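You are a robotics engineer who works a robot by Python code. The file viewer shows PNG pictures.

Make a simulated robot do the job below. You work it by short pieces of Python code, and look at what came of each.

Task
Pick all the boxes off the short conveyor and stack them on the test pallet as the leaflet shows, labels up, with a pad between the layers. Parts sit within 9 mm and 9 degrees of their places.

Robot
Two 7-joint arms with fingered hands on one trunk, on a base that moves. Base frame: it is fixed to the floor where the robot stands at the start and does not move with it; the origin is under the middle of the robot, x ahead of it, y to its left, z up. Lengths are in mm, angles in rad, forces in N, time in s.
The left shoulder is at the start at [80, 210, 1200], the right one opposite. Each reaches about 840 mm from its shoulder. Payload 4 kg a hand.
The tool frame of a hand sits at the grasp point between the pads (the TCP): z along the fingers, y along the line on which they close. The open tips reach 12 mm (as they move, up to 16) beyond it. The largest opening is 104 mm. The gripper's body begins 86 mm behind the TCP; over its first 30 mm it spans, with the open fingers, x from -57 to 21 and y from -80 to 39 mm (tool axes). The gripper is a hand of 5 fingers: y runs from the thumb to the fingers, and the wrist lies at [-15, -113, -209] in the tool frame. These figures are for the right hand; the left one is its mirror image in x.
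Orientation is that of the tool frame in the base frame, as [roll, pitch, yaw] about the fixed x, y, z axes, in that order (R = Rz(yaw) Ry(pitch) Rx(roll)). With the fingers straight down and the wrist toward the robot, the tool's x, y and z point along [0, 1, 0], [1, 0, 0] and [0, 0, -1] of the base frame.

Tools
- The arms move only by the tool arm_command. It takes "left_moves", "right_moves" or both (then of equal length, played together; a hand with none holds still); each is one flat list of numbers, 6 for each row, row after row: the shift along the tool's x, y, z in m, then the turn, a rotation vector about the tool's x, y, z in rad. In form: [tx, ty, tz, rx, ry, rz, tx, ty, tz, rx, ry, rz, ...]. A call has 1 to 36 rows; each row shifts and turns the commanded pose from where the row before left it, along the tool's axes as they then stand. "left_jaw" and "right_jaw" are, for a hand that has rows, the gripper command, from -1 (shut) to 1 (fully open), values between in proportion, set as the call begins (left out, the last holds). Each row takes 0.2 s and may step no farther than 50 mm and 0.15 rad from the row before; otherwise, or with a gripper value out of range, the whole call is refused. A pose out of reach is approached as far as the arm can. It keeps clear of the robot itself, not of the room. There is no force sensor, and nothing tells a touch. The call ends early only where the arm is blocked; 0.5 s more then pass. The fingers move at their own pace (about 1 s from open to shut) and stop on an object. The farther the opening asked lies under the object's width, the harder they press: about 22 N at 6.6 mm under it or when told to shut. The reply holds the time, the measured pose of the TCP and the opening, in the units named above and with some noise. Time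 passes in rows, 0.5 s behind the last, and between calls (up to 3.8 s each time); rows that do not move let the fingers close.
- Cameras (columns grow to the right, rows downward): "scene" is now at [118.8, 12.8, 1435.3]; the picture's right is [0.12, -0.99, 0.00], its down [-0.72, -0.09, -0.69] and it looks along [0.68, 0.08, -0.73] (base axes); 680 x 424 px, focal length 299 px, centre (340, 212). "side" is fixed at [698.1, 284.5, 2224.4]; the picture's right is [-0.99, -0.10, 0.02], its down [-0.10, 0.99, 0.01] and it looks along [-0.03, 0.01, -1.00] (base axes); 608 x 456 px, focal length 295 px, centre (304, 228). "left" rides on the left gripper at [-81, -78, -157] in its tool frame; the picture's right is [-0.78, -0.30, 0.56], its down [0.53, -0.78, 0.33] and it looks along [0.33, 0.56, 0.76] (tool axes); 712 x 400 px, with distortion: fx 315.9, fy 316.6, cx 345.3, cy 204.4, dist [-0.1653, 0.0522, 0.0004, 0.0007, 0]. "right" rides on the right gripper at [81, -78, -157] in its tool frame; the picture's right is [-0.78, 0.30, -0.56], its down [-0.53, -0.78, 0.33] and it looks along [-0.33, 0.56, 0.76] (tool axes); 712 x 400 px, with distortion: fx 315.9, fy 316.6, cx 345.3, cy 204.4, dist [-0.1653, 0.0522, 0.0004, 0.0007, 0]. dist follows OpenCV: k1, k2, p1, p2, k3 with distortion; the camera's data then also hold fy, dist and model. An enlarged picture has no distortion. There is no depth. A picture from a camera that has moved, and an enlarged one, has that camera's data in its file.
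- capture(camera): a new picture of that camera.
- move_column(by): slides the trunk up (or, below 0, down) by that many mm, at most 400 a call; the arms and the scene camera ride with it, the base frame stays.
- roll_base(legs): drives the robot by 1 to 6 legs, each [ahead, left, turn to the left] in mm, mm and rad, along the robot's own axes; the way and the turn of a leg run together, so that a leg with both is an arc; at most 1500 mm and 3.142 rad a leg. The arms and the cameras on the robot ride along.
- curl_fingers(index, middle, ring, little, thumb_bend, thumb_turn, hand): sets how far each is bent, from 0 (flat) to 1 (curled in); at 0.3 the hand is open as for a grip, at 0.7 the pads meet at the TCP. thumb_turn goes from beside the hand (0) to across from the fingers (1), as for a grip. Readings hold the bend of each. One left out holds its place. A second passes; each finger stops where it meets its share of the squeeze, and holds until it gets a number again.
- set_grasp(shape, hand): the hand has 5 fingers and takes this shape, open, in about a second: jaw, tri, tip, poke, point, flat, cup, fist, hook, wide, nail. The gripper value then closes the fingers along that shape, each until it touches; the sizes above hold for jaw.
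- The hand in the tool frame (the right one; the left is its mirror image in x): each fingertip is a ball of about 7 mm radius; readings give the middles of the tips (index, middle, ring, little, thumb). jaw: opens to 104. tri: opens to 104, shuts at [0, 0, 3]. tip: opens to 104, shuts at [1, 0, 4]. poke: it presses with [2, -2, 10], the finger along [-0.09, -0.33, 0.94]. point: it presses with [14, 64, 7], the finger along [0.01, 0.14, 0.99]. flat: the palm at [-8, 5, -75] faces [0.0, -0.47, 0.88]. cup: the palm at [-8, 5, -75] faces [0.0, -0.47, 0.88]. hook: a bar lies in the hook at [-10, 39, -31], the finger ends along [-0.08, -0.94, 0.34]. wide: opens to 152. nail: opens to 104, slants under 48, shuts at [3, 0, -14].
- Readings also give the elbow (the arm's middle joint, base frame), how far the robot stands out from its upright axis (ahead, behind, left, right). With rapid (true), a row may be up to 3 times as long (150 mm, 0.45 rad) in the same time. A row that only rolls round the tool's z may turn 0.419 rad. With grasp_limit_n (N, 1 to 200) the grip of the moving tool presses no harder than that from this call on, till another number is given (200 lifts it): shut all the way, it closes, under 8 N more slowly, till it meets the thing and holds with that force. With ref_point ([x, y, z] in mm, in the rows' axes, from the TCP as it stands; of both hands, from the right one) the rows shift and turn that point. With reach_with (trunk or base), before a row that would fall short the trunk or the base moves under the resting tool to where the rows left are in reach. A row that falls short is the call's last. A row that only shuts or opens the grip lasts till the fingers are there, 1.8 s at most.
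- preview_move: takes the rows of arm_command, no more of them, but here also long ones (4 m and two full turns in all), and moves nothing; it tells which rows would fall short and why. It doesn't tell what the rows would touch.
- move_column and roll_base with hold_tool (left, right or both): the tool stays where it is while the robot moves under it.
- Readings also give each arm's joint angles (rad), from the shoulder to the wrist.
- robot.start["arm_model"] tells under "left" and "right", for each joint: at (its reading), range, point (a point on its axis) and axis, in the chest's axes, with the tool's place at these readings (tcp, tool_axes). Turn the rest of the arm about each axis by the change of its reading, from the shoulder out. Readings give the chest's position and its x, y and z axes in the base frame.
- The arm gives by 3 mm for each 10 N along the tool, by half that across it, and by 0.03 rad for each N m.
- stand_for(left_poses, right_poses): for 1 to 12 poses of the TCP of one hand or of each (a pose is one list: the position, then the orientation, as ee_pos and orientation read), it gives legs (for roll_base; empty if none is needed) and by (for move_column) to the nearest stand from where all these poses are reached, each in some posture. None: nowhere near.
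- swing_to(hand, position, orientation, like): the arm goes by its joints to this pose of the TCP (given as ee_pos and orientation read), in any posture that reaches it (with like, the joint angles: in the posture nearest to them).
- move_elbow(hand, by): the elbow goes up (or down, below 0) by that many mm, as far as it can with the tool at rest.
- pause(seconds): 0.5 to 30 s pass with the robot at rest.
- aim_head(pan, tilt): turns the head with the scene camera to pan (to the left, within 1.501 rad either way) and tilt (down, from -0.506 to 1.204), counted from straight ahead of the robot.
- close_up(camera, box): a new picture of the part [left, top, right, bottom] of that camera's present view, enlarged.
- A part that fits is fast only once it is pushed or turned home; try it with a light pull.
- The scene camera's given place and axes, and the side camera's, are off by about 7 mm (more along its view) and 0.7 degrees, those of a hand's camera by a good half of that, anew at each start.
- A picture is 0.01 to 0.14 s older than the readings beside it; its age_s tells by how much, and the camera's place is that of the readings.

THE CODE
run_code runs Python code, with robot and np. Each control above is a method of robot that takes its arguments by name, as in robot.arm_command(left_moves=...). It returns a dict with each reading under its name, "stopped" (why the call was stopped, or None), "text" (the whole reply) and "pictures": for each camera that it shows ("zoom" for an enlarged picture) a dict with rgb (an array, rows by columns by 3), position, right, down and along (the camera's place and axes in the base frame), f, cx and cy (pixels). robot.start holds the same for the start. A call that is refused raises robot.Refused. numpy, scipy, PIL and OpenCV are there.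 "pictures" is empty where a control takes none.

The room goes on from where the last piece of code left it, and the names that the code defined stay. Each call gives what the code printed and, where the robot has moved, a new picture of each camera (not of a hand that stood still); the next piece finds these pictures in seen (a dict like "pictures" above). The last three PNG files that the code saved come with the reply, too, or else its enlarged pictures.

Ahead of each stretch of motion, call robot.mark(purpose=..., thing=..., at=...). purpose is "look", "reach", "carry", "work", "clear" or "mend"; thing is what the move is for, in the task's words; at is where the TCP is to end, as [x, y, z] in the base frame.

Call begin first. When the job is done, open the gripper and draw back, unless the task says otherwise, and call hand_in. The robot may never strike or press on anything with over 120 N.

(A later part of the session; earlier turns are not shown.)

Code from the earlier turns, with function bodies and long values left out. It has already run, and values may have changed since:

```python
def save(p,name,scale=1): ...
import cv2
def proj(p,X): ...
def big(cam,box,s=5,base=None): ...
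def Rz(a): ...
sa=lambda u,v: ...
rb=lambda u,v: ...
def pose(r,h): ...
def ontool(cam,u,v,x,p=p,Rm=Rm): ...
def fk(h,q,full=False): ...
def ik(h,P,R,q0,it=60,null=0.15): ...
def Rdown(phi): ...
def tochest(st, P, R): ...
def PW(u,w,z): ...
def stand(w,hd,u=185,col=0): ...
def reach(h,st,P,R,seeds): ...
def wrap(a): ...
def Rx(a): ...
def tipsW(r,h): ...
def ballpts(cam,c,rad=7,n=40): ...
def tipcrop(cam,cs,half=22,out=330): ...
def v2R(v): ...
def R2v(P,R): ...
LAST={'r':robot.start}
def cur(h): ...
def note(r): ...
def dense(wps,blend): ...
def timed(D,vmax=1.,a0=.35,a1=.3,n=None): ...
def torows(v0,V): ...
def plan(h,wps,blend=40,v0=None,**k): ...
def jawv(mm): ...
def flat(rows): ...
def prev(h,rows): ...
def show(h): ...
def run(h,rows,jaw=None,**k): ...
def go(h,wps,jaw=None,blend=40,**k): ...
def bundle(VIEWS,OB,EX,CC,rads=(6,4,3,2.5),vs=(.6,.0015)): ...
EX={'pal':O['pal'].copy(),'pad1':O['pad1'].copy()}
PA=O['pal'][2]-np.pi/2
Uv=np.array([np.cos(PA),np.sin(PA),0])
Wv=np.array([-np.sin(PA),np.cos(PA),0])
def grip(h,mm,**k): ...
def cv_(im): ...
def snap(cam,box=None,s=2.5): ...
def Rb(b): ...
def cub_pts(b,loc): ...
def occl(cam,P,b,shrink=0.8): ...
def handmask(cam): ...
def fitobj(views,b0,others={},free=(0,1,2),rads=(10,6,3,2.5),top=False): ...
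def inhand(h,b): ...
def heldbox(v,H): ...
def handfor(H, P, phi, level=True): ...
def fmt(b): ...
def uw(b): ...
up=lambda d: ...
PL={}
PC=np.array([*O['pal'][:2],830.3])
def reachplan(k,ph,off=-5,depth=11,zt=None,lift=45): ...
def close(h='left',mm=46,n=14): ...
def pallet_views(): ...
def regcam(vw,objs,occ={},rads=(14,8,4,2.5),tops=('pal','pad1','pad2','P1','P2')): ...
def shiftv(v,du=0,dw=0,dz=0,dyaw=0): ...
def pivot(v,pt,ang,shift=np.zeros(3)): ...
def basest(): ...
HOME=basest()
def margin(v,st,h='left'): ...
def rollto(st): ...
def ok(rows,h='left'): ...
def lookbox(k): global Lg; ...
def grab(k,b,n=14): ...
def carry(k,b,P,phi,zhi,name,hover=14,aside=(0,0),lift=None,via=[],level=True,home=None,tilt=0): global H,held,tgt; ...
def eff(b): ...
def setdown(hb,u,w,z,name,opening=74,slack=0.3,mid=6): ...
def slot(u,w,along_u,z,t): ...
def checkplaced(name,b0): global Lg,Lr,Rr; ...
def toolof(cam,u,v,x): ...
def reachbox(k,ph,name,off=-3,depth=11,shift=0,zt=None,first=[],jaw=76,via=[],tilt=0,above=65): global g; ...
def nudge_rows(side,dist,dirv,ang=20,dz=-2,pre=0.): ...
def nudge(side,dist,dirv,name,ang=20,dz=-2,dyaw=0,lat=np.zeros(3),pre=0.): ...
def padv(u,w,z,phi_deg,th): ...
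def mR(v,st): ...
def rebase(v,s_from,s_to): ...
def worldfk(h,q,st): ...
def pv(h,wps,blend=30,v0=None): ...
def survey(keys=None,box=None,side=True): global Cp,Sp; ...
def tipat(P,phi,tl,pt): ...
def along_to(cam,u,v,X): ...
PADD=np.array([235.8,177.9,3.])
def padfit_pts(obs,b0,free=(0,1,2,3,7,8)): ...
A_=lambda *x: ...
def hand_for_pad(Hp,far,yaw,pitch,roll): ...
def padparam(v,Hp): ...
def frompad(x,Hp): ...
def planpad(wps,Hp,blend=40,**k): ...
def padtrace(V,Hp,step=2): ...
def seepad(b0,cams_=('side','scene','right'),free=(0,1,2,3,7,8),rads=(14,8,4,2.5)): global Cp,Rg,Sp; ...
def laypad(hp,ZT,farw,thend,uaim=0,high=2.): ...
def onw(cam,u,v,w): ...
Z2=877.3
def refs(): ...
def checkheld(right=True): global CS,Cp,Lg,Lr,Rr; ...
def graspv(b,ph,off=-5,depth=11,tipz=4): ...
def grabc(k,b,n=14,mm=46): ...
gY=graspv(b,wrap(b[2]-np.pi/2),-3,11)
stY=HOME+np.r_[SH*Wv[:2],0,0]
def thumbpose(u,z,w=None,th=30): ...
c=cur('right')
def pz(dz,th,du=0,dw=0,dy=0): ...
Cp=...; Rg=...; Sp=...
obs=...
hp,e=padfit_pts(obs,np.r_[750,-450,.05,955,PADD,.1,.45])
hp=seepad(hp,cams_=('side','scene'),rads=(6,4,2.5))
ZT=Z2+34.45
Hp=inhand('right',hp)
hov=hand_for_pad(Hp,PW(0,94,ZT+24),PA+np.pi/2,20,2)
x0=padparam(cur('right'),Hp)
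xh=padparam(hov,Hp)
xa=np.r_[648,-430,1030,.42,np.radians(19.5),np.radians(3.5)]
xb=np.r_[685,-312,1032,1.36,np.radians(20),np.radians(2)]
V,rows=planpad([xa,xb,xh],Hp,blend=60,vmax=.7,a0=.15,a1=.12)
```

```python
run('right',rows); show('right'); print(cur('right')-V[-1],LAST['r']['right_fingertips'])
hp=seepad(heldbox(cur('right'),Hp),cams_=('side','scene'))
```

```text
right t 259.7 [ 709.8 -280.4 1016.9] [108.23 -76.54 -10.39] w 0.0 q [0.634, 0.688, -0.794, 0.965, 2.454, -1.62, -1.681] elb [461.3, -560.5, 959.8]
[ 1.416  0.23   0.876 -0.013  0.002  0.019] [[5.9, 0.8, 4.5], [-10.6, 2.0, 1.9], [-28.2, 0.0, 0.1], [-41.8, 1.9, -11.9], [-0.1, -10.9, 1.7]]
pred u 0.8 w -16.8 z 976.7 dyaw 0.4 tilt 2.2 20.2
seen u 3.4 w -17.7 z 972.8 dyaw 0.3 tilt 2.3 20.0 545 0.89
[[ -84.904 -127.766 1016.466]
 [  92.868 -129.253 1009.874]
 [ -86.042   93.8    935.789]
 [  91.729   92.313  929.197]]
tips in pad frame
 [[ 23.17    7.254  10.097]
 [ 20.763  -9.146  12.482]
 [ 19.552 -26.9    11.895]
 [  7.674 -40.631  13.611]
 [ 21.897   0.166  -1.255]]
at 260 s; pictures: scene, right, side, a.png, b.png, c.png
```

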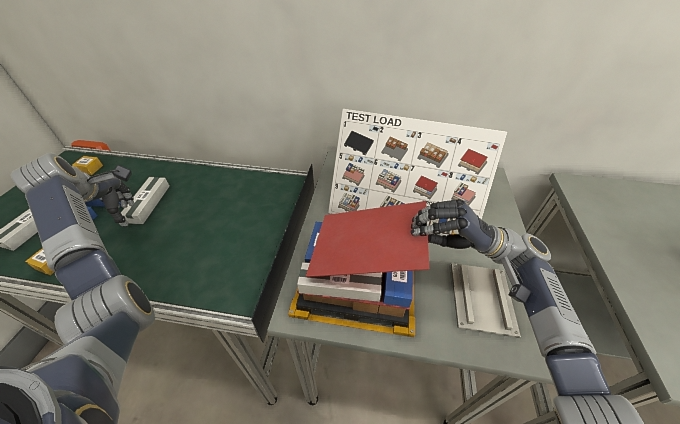

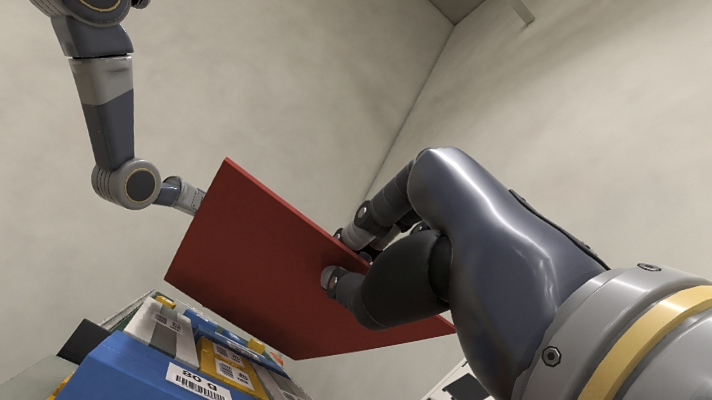

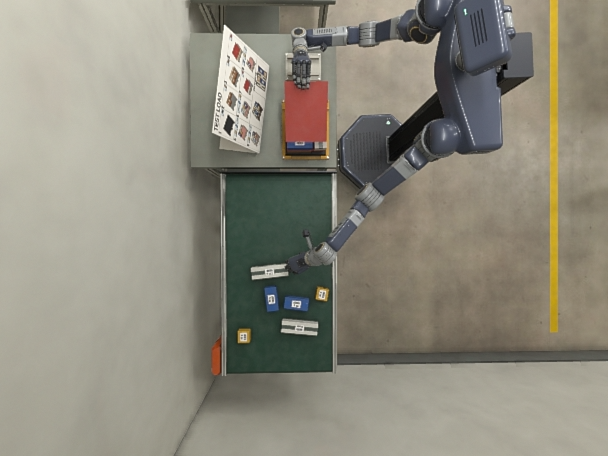

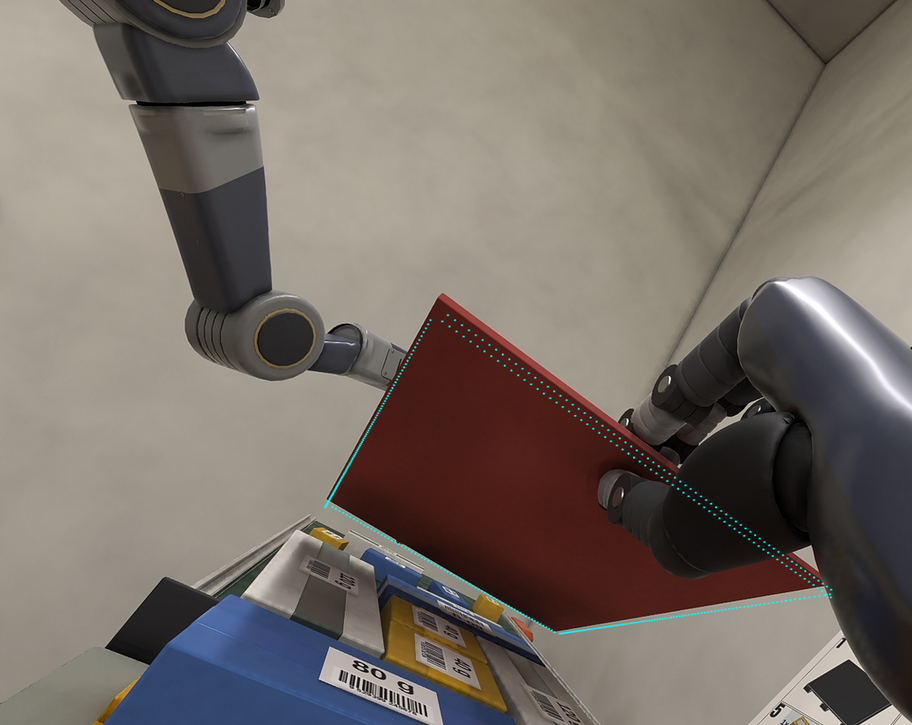

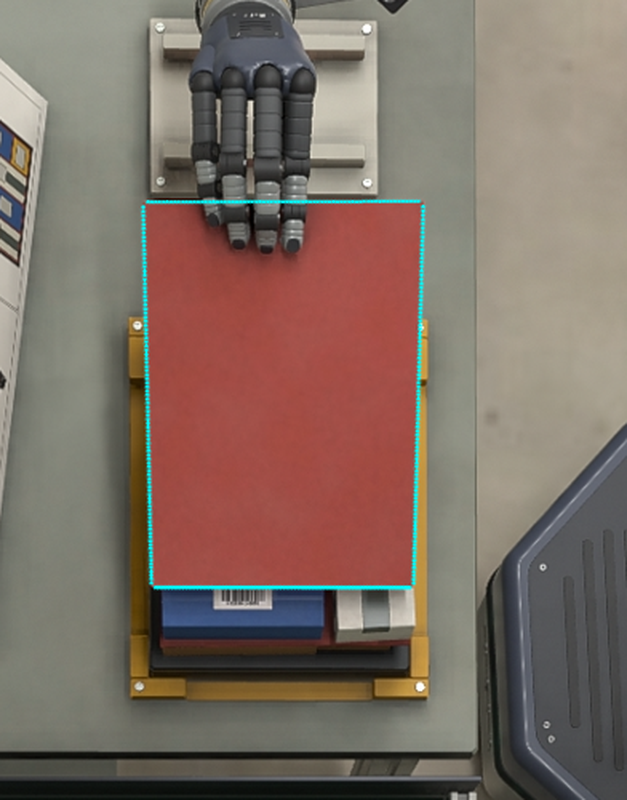

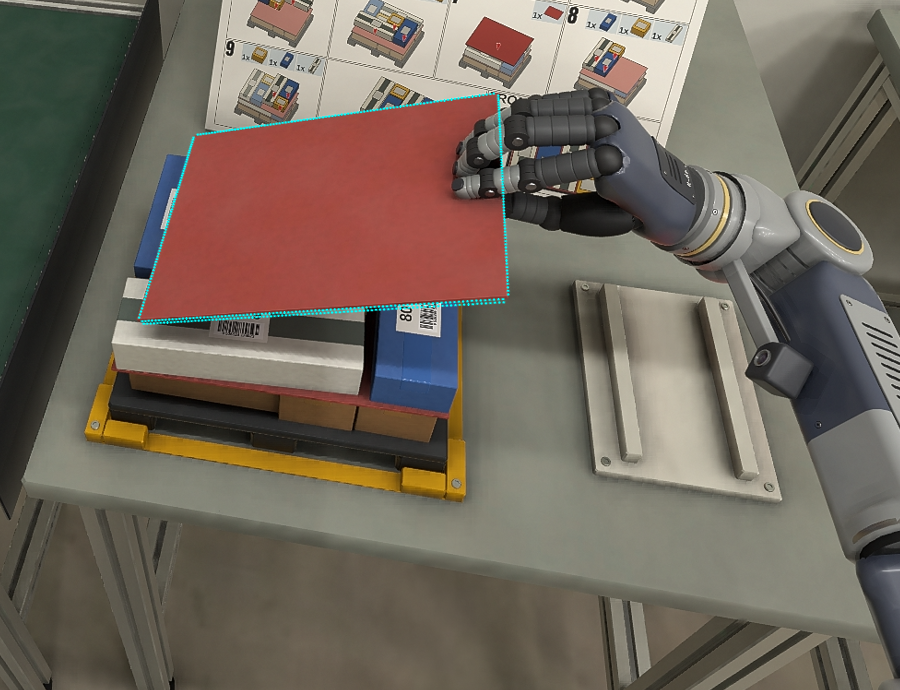

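```python
hp[3]+=1.
rows1,rows2,V2=laypad(hp,ZT,88.5,33,0.)
ft=np.array(LAST['r']['right_fingertips'])
for v in V2:
    T=ft@v2R(v).T+v[:3]; print(np.round([(T[4]-PC)@Uv,(T[4]-PC)@Wv,T[4,2]],1),np.round([(T[0]-PC)@Wv,T[0,2]],1),np.degrees(v[3:]).round(1))
print(len(rows1),len(rows2)); ok(np.r_[rows1,rows2],'right')
```

```text
pinch from far edge [-213.526   -0.427    5.578]
[  -0.4 -113.5  982.6] [-108.2  993. ] [107.9 -75.8 -10.4]
[  -0.4 -116.4  975.2] [-110.7  985.4] [105.3 -73.7  -7.9]
[  -0.5 -120.3  963.9] [-113.9  973.9] [102.3 -70.6  -5.3]
[  -0.5 -123.9  950.5] [-116.9  960. ] [ 99.8 -66.9  -3.1]
[  -0.6 -126.7  936.8] [-118.9  945.9] [ 98.  -63.1  -1.6]
[  -0.6 -128.2  925.1] [-120.   933.8] [ 96.7 -59.9  -0.7]
[  -0.7 -128.9  917.3] [-120.3  925.7] [ 96.  -57.8  -0.2]
[  -0.7 -129.   914.6] [-120.3  922.9] [ 95.8 -57.    0. ]
4 8
12 rows: every row is in reach
at 260 s; pictures: scene, side
```

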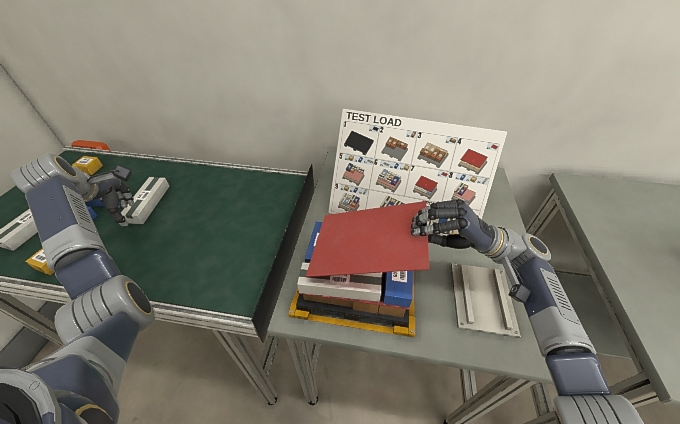

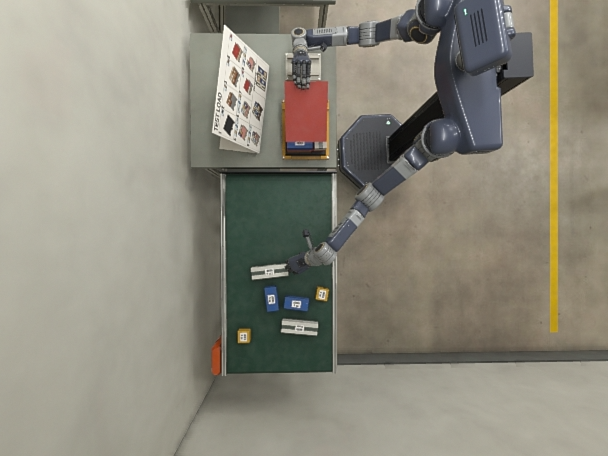

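```python
rows1,rows2,V2=laypad(hp,ZT,88.5,33,0.,high=.5)
run('right',rows1); run('right',rows2,grasp_limit_n=8); show('right'); print(cur('right')-V2[-1],LAST['r']['right_fingertips'])
T=tipsW(LAST['r'],'right'); print(np.c_[(T-PC)@Uv,(T-PC)@Wv,T[:,2]].round(1))
hp=seepad(np.r_[PW(0,-29.5,0)[:2],PA+np.pi/2,ZT+1,PADD,0,0],cams_=('side','scene'))
```

```text
pinch from far edge [-213.526   -0.427    5.578]
right t 263.0 [ 705.9 -298.8  924.8] [ 96.51 -57.73  -0.75] w 2.1 q [0.768, 0.689, -0.944, 0.976, 2.201, -1.564, -1.705] elb [446.1, -583.1, 961.9]
[-1.754 -0.63   1.654  0.013 -0.013 -0.013] [[6.1, 1.3, 2.1], [-10.8, 3.1, 2.1], [-28.2, 0.0, 0.1], [-41.8, 1.9, -11.9], [-0.7, -17.7, 3.1]]
[[  -8.7 -122.5  924.7]
 [   8.2 -121.5  926.4]
 [  25.6 -124.8  924.9]
 [  39.2 -133.9  933.1]
 [  -1.8 -131.8  908.2]]
pred u -0.0 w -29.5 z 912.8 dyaw 0.0 tilt 0.0 0.0
seen u -3.3 w -28.5 z 912.3 dyaw 1.9 tilt -0.7 0.3 550 0.85
[[ -88.338 -149.302  911.748]
 [  89.452 -143.434  913.925]
 [ -96.103   86.367  910.632]
 [  81.686   92.236  912.809]]
tips in pad frame
 [[ 24.117   8.328  10.616]
 [ 24.546  -8.602  12.051]
 [ 20.667 -25.881  10.39 ]
 [ 11.081 -39.232  18.29 ]
 [ 14.687   1.907  -6.06 ]]
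at 263 s; pictures: scene, right, side, a.png, b.png, c.png
```

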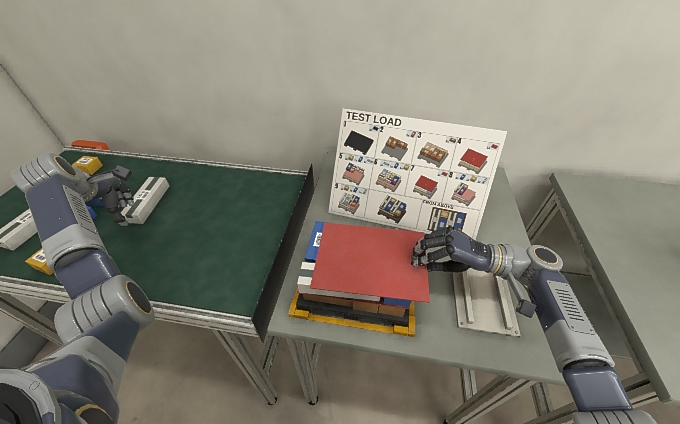

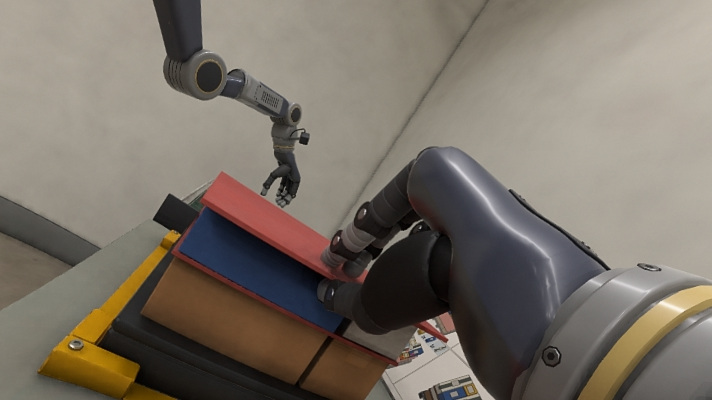

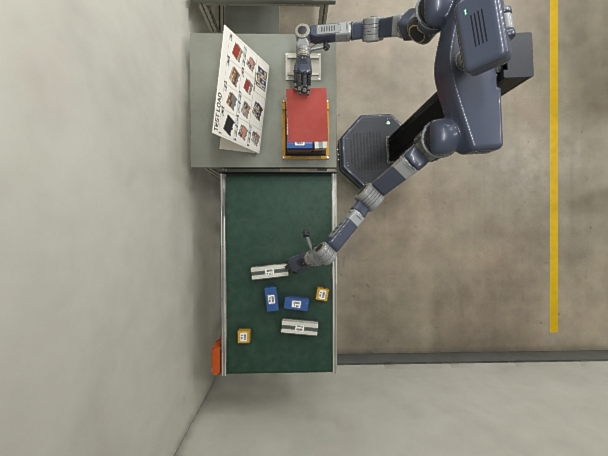

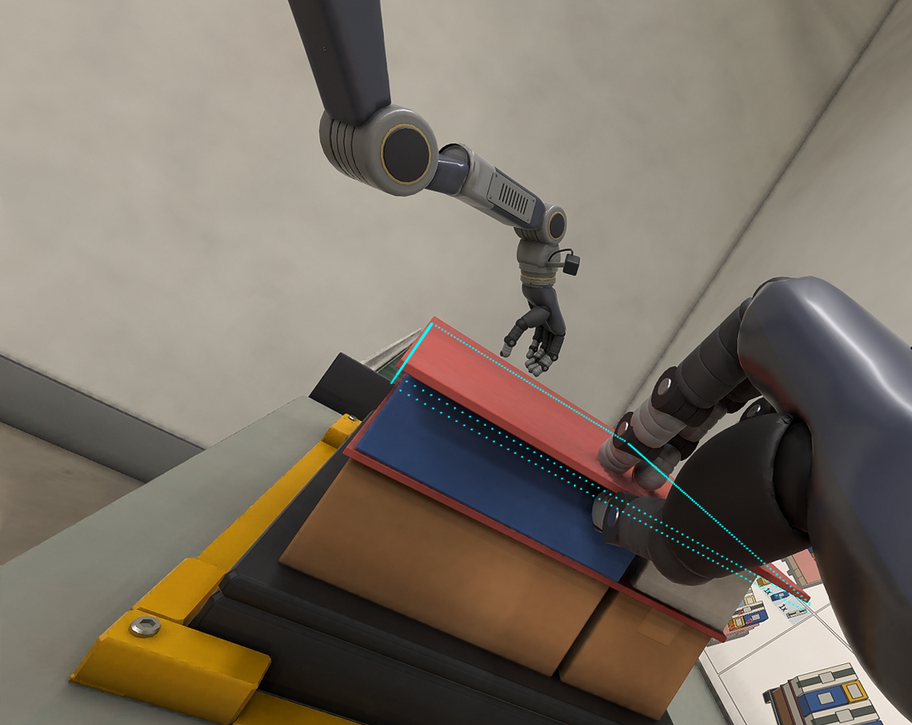

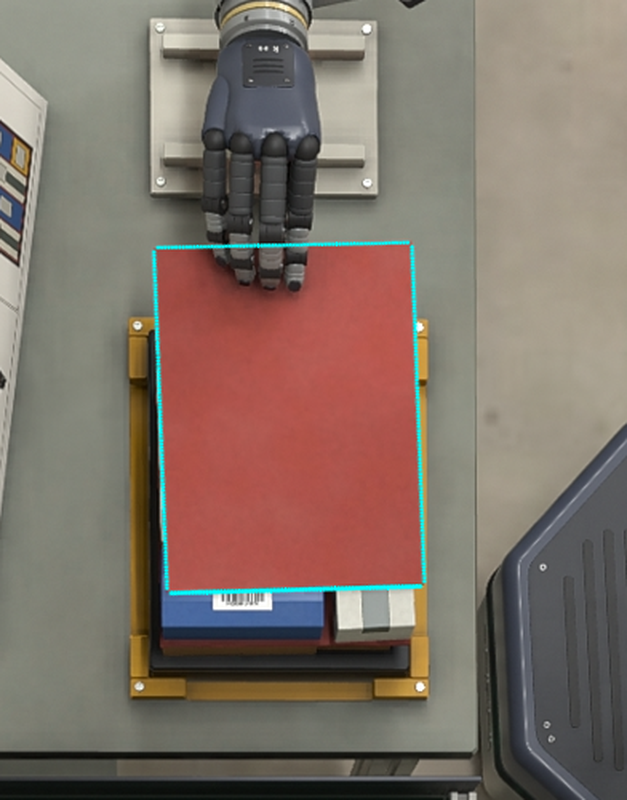

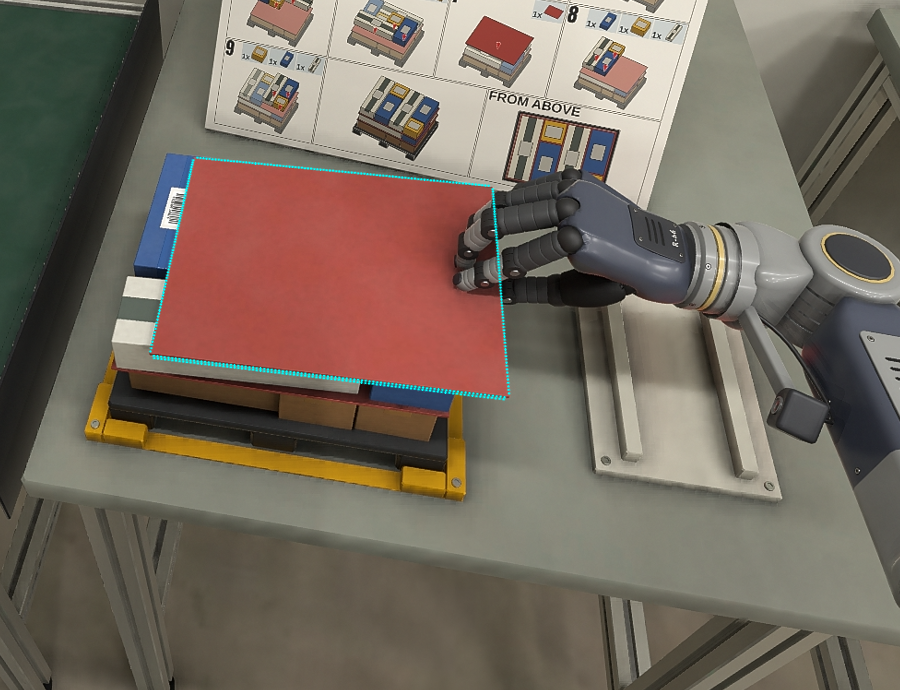

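```python
robot.mark(purpose='work',thing='second pad (slide into its place)',at=list(map(float,PW(-22,-118,935))))
grip('right',21)
th_=np.array(LAST['r']['right_fingertips'][4]); c=cur('right'); T=tipsW(LAST['r'],'right'); print(np.c_[(T-PC)@Uv,(T-PC)@Wv,T[:,2]].round(1))
tp=lambda u,w,z: tipat(PW(u,w,z),np.degrees(PA)+90,-57,th_)
V,rows=plan('right',[tp(-12,-162,T[4,2]),tp(-22,-162,916.5)],blend=8,vmax=.35,a0=.2,a1=.15)
if ok(rows,'right'):
    run('right',rows); show('right'); T=tipsW(LAST['r'],'right'); print(np.c_[(T-PC)@Uv,(T-PC)@Wv,T[:,2]].round(1))
    hp=seepad(np.r_[hp[:3],ZT,PADD,0,0],cams_=('side','scene'),free=(0,1,2),rads=(6,4,2.5))
    Z_=cv_(big('right',[170,150,420,370],4.5)); im=np.clip((Z_['rgb']/255.)**.7*255,0,255).astype(np.uint8)
    for loc in ([-.5,.5,1],[-.5,-.5,1],[.5,.5,1],[.5,-.5,1],[-.5,.5,0],[-.5,-.5,0]):
        q=proj(Z_,cub_pts(hp,loc))[0]; print(loc,q.round(1)); cv2.circle(im,(int(q[0]),int(q[1])),3,(0,255,255),1)
    save(im,'a.png')
    im=Sp['rgb'].copy()
    for q in proj(Sp,T): cv2.circle(im,(int(round(q[0])),int(round(q[1]))),1,(0,255,255),-1)
    save(im[:260],'b.png',3)
```

```text
right t 264.5 [ 707.1 -298.4  921.9] [ 96.32 -56.98  -0.53] w 21.5 q [0.771, 0.689, -0.949, 0.983, 2.19, -1.557, -1.7] elb [446.5, -579.8, 959.3]
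[[6.4, 17.1, 4.5], [-11.3, 17.3, 3.2], [-28.0, 18.6, 0.1], [-41.6, 19.9, -12.0], [-0.1, -18.9, 2.2]] [0.61, 0.63, 0.62, 0.62, 0.62, 1.0]
[[  -7.9 -111.6  933.8]
 [   9.8 -112.5  934.7]
 [  26.5 -114.4  937.6]
 [  40.1 -123.8  945.3]
 [  -1.2 -133.1  904.9]]
5 rows: every row is in reach
right t 265.8 [ 689.6 -329.   935.1] [ 95.35 -56.93   0.42] w 21.1 q [0.89, 0.656, -0.948, 1.079, 2.155, -1.62, -1.627] elb [428.2, -590.6, 955.5]
[[ -28.2 -140.2  947. ]
 [ -10.5 -141.2  947.8]
 [   6.2 -143.2  950.5]
 [  19.8 -152.6  958.2]
 [ -21.8 -161.8  918.1]]
pred u -3.3 w -28.5 z 911.8 dyaw 1.9 tilt 0.0 0.0
seen u -2.2 w -26.3 z 911.8 dyaw 1.6 tilt 0.0 0.0 550 0.79
[[ -87.769 -146.669  911.75 ]
 [  90.058 -141.596  911.75 ]
 [ -94.493   89.035  911.75 ]
 [  83.334   94.108  911.75 ]]
tips in pad frame
 [[  4.724  29.219  33.75 ]
 [  3.22   11.552  34.556]
 [  0.837  -5.095  37.27 ]
 [ -8.993 -18.441  44.908]
 [-17.027  23.476   4.811]]
[-0.5, 0.5, 1] [337.8 386.7]
[-0.5, -0.5, 1] [1298.6  911.5]
[0.5, 0.5, 1] [358.1 176.6]
[0.5, -0.5, 1] [854.9 478.9]
[-0.5, 0.5, 0] [323.9 407.3]
[-0.5, -0.5, 0] [1289.   926.8]
at 266 s; pictures: scene, right, side, c.png, a.png, b.png
```

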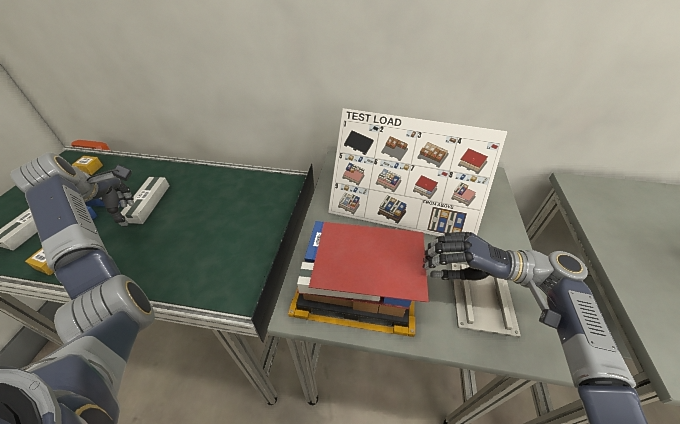

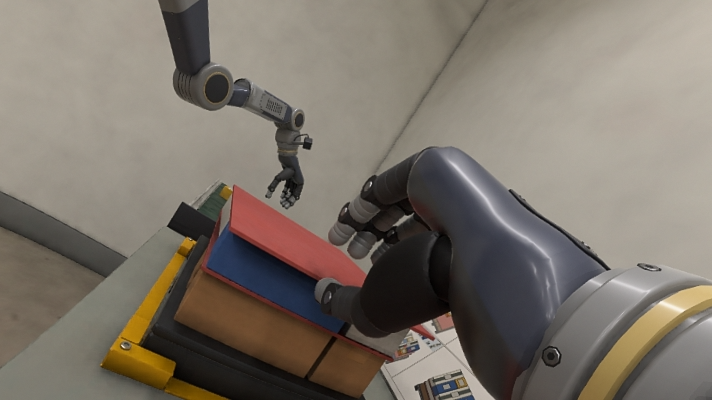

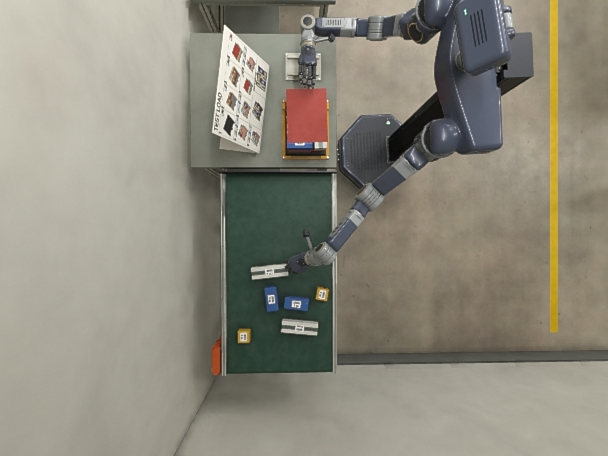

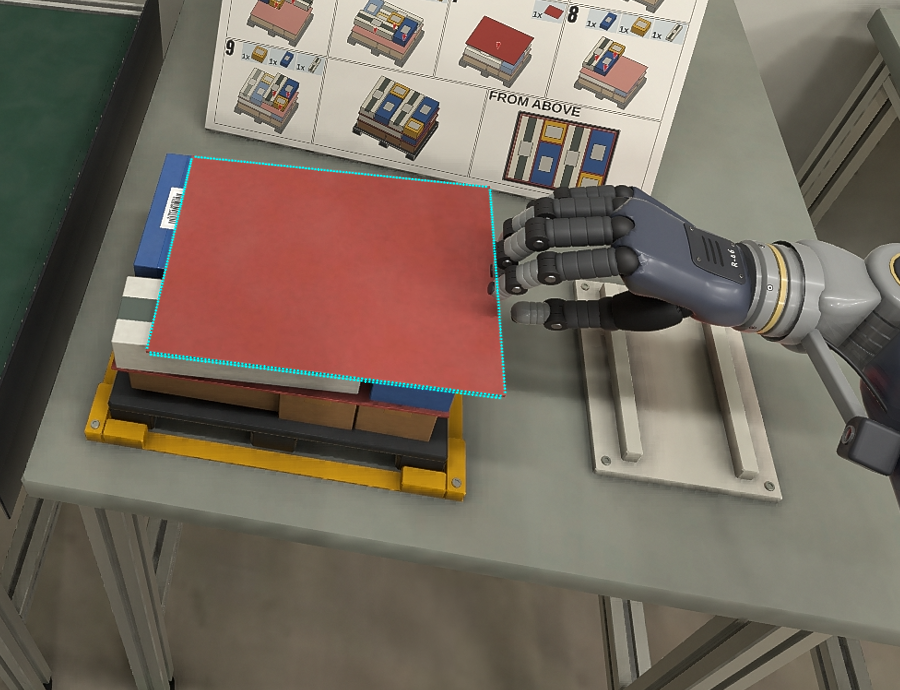

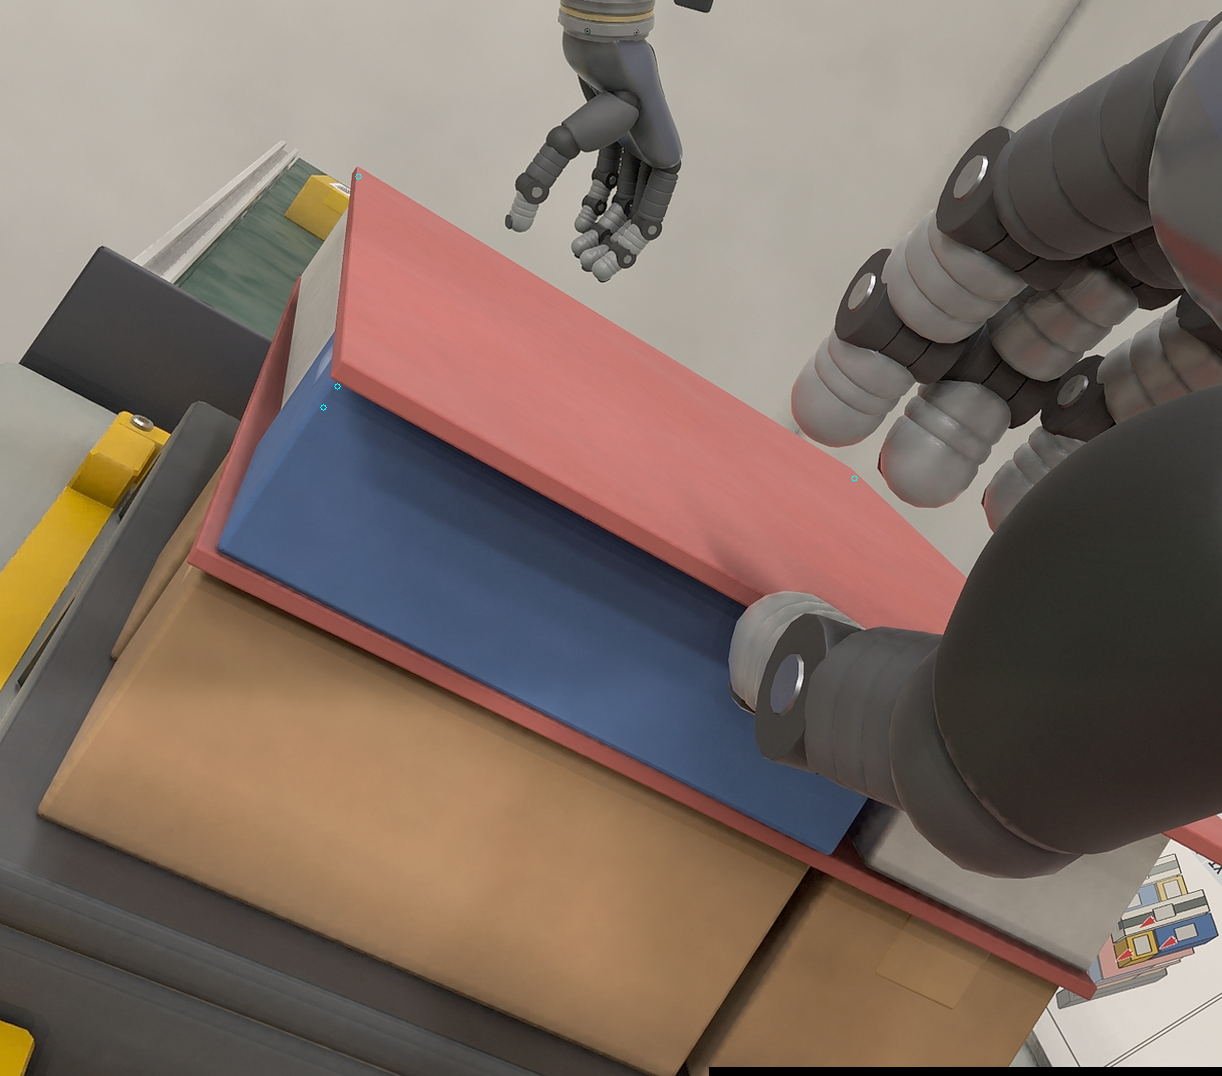

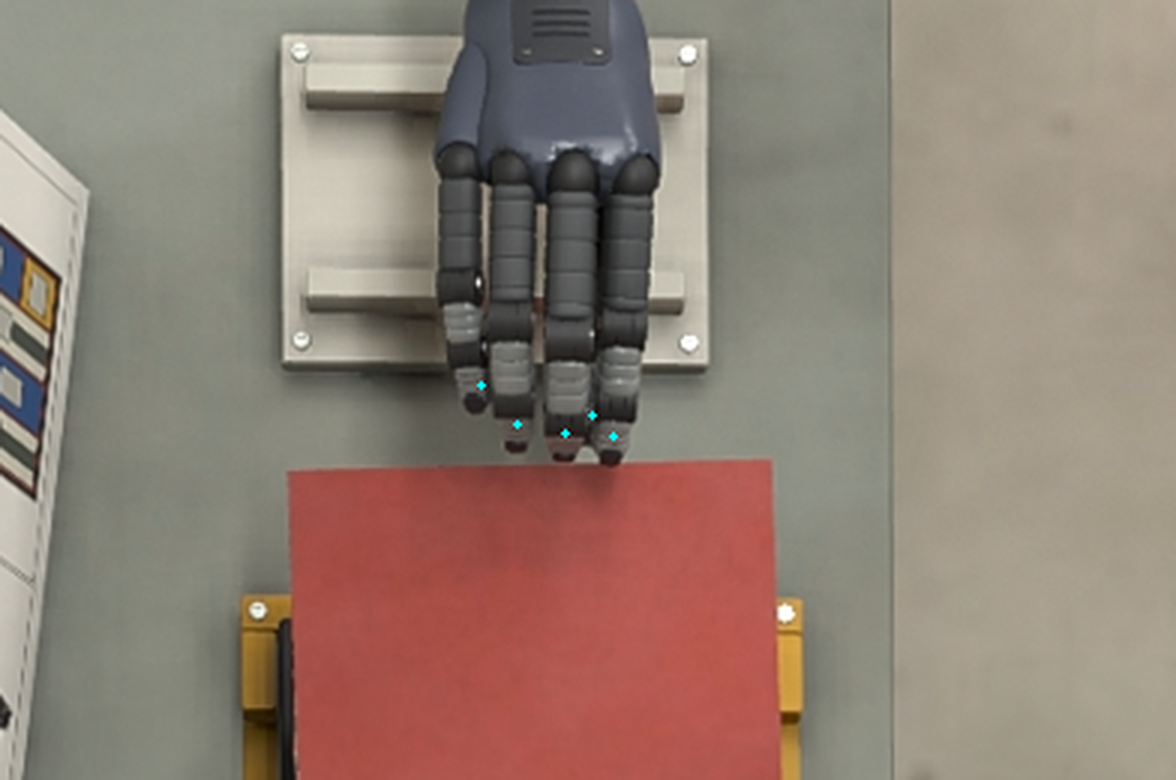

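```python
c=cur('right'); t=shiftv(c,0,34.5,-.5)
V,rows=plan('right',[t],vmax=.17,a0=.15,a1=.07)
if ok(rows,'right'):
    run('right',rows); show('right'); T=tipsW(LAST['r'],'right'); print(np.c_[(T-PC)@Uv,(T-PC)@Wv,T[:,2]].round(1))
    hp=seepad(np.r_[PW(0,0,0)[:2],PA+np.pi/2,ZT,PADD,0,0],cams_=('side','scene'),free=(0,1,2),rads=(14,8,4,2.5))
```

```text
6 rows: every row is in reach
right t 267.2 [ 686.3 -296.   934.6] [ 95.47 -56.93   0.42] w 21.2 q [0.846, 0.632, -0.97, 1.124, 2.15, -1.534, -1.621] elb [425.8, -581.1, 953.8]
[[ -28.2 -107.1  946.5]
 [ -10.5 -108.1  947.3]
 [   6.2 -109.9  950. ]
 [  19.9 -119.3  957.7]
 [ -21.8 -128.7  917.6]]
pred u 0.0 w 0.0 z 911.8 dyaw 0.0 tilt 0.0 0.0
seen u 1.3 w -1.8 z 911.8 dyaw 0.3 tilt 0.0 0.0 548 0.84
[[ -87.062 -120.162  911.75 ]
 [  90.836 -119.267  911.75 ]
 [ -88.249  115.635  911.75 ]
 [  89.649  116.53   911.75 ]]
tips in pad frame
 [[ 12.774  30.012  33.25 ]
 [ 11.72   12.313  34.056]
 [  9.763  -4.39   36.77 ]
 [  0.276 -17.982  44.408]
 [ -8.824  23.717   4.311]]
at 267 s; pictures: scene, right, side, a.png, b.png, c.png
```

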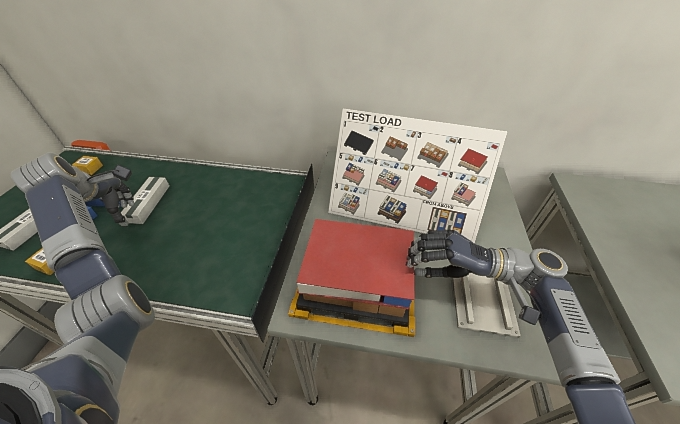

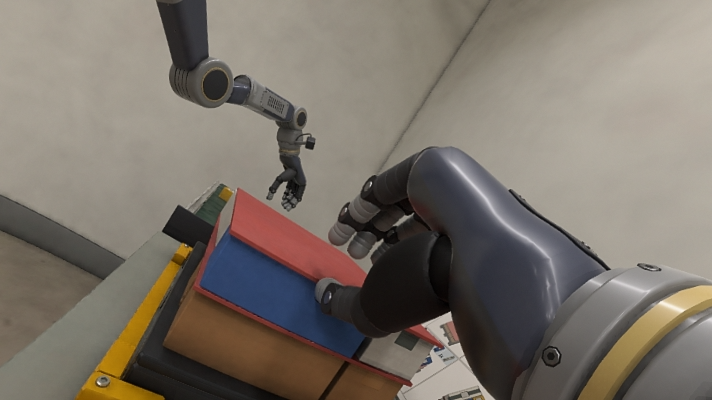

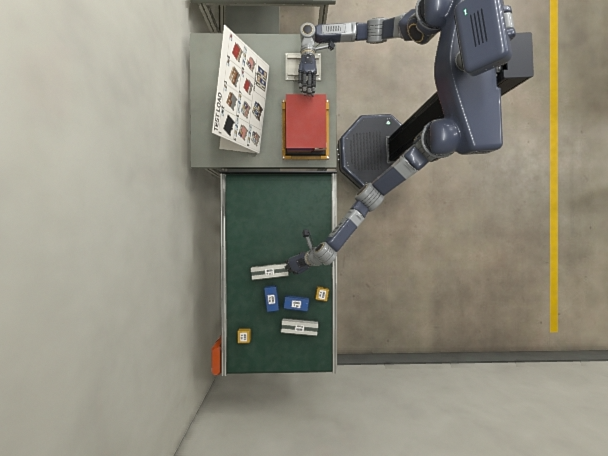

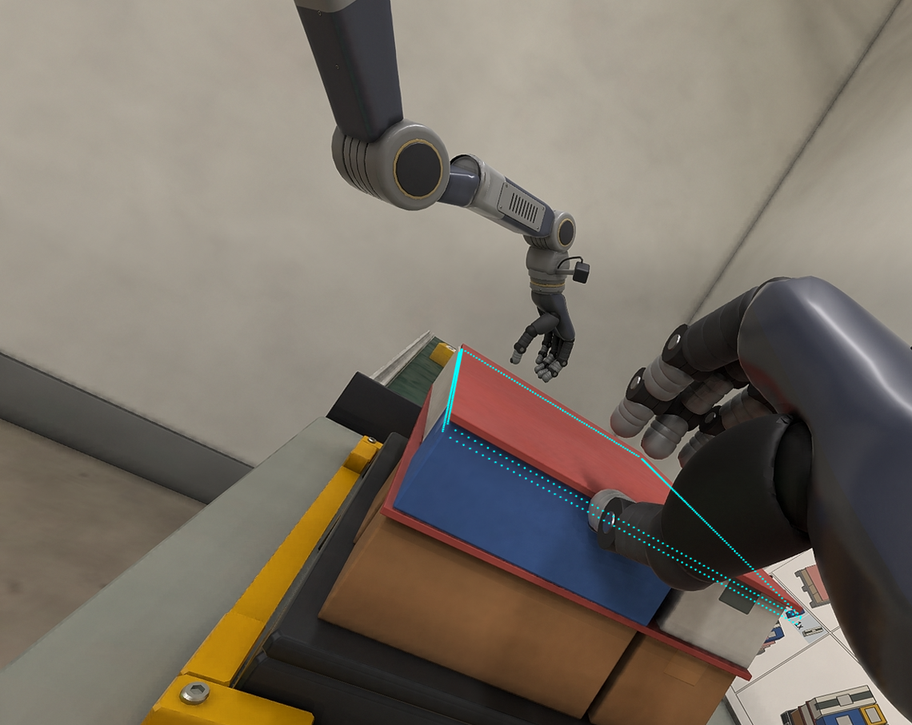

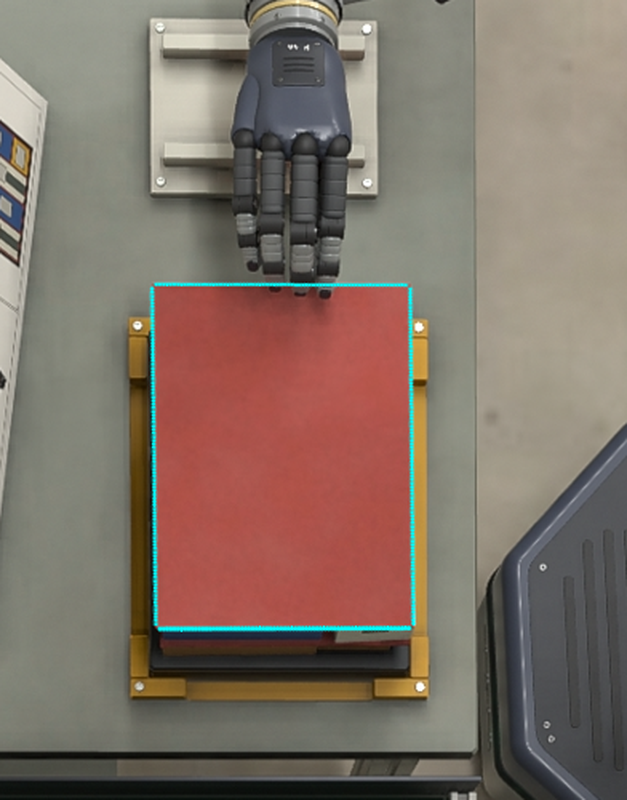

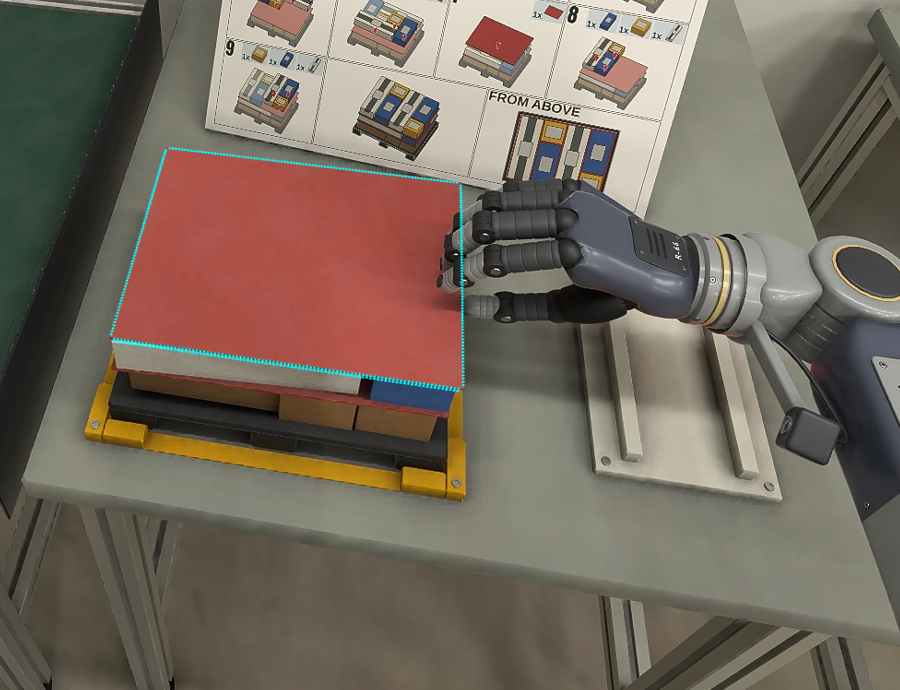

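```python
PL['P2']=hp[:7].copy(); EX.pop('pad2',None); Z3=ZT+3.0
park2=np.r_[470,-500,1005,.33,-.785,0]; pk=rebase(park2,HOME,basest()); c=cur('right')
V,rows=plan('right',[shiftv(c,0,-45,8),pk],blend=35)
if ok(rows,'right'):
    robot.mark(purpose='clear',thing='second pad',at=list(map(float,pk[:3])))
    r=run('right',rows); show('right')
    survey(['P2'])
    robot.mark(purpose='reach',thing='third yellow box',at=list(map(float,gY[:3])))
    rollto(stY); show('left'); show('right'); bb=lookbox('ye4')
```

```text
11 rows: every row is in reach
right t 269.9 [ 671.6 -556.9 1003.2] [ 46.42 -45.3    0.24] w 21.1 q [1.599, 0.454, -0.717, 1.677, 1.726, -1.527, -1.121] elb [308.3, -579.9, 924.9]
cam shift uw 0.7 -0.2 -2.0 [-0.01  0.    0.06] 105 0.99
P2 u 1.1 w -1.1 z 911.8 dyaw 0.3 551 0.86
base [136.2   440.9    -0.335   2.1  ]
left t 274.2 [888.8 828.5 902.3] [ 5.68 -0.21 -0.23] w 58.2 q [0.726, 1.035, 0.117, 0.747, 0.14, -1.171, -0.389] elb [512.5, 699.7, 1030.2]
right t 274.2 [ 418.3  -41.3 1002.8] [ 18.63 -45.24   0.08] w 21.1 q [1.599, 0.456, -0.716, 1.677, 1.728, -1.527, -1.121] elb [89.7, 107.3, 924.5]
ye4 xy 893.8 831.2 z 799.2 yaw 95.4 tilt 0.0 0.0 130 0.91 moved [0.98 1.94 0.  ] in tool [ 2.5  5.  68.7]
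at 274 s; pictures: scene, right, left, side, b.png, c.png, a.png
```

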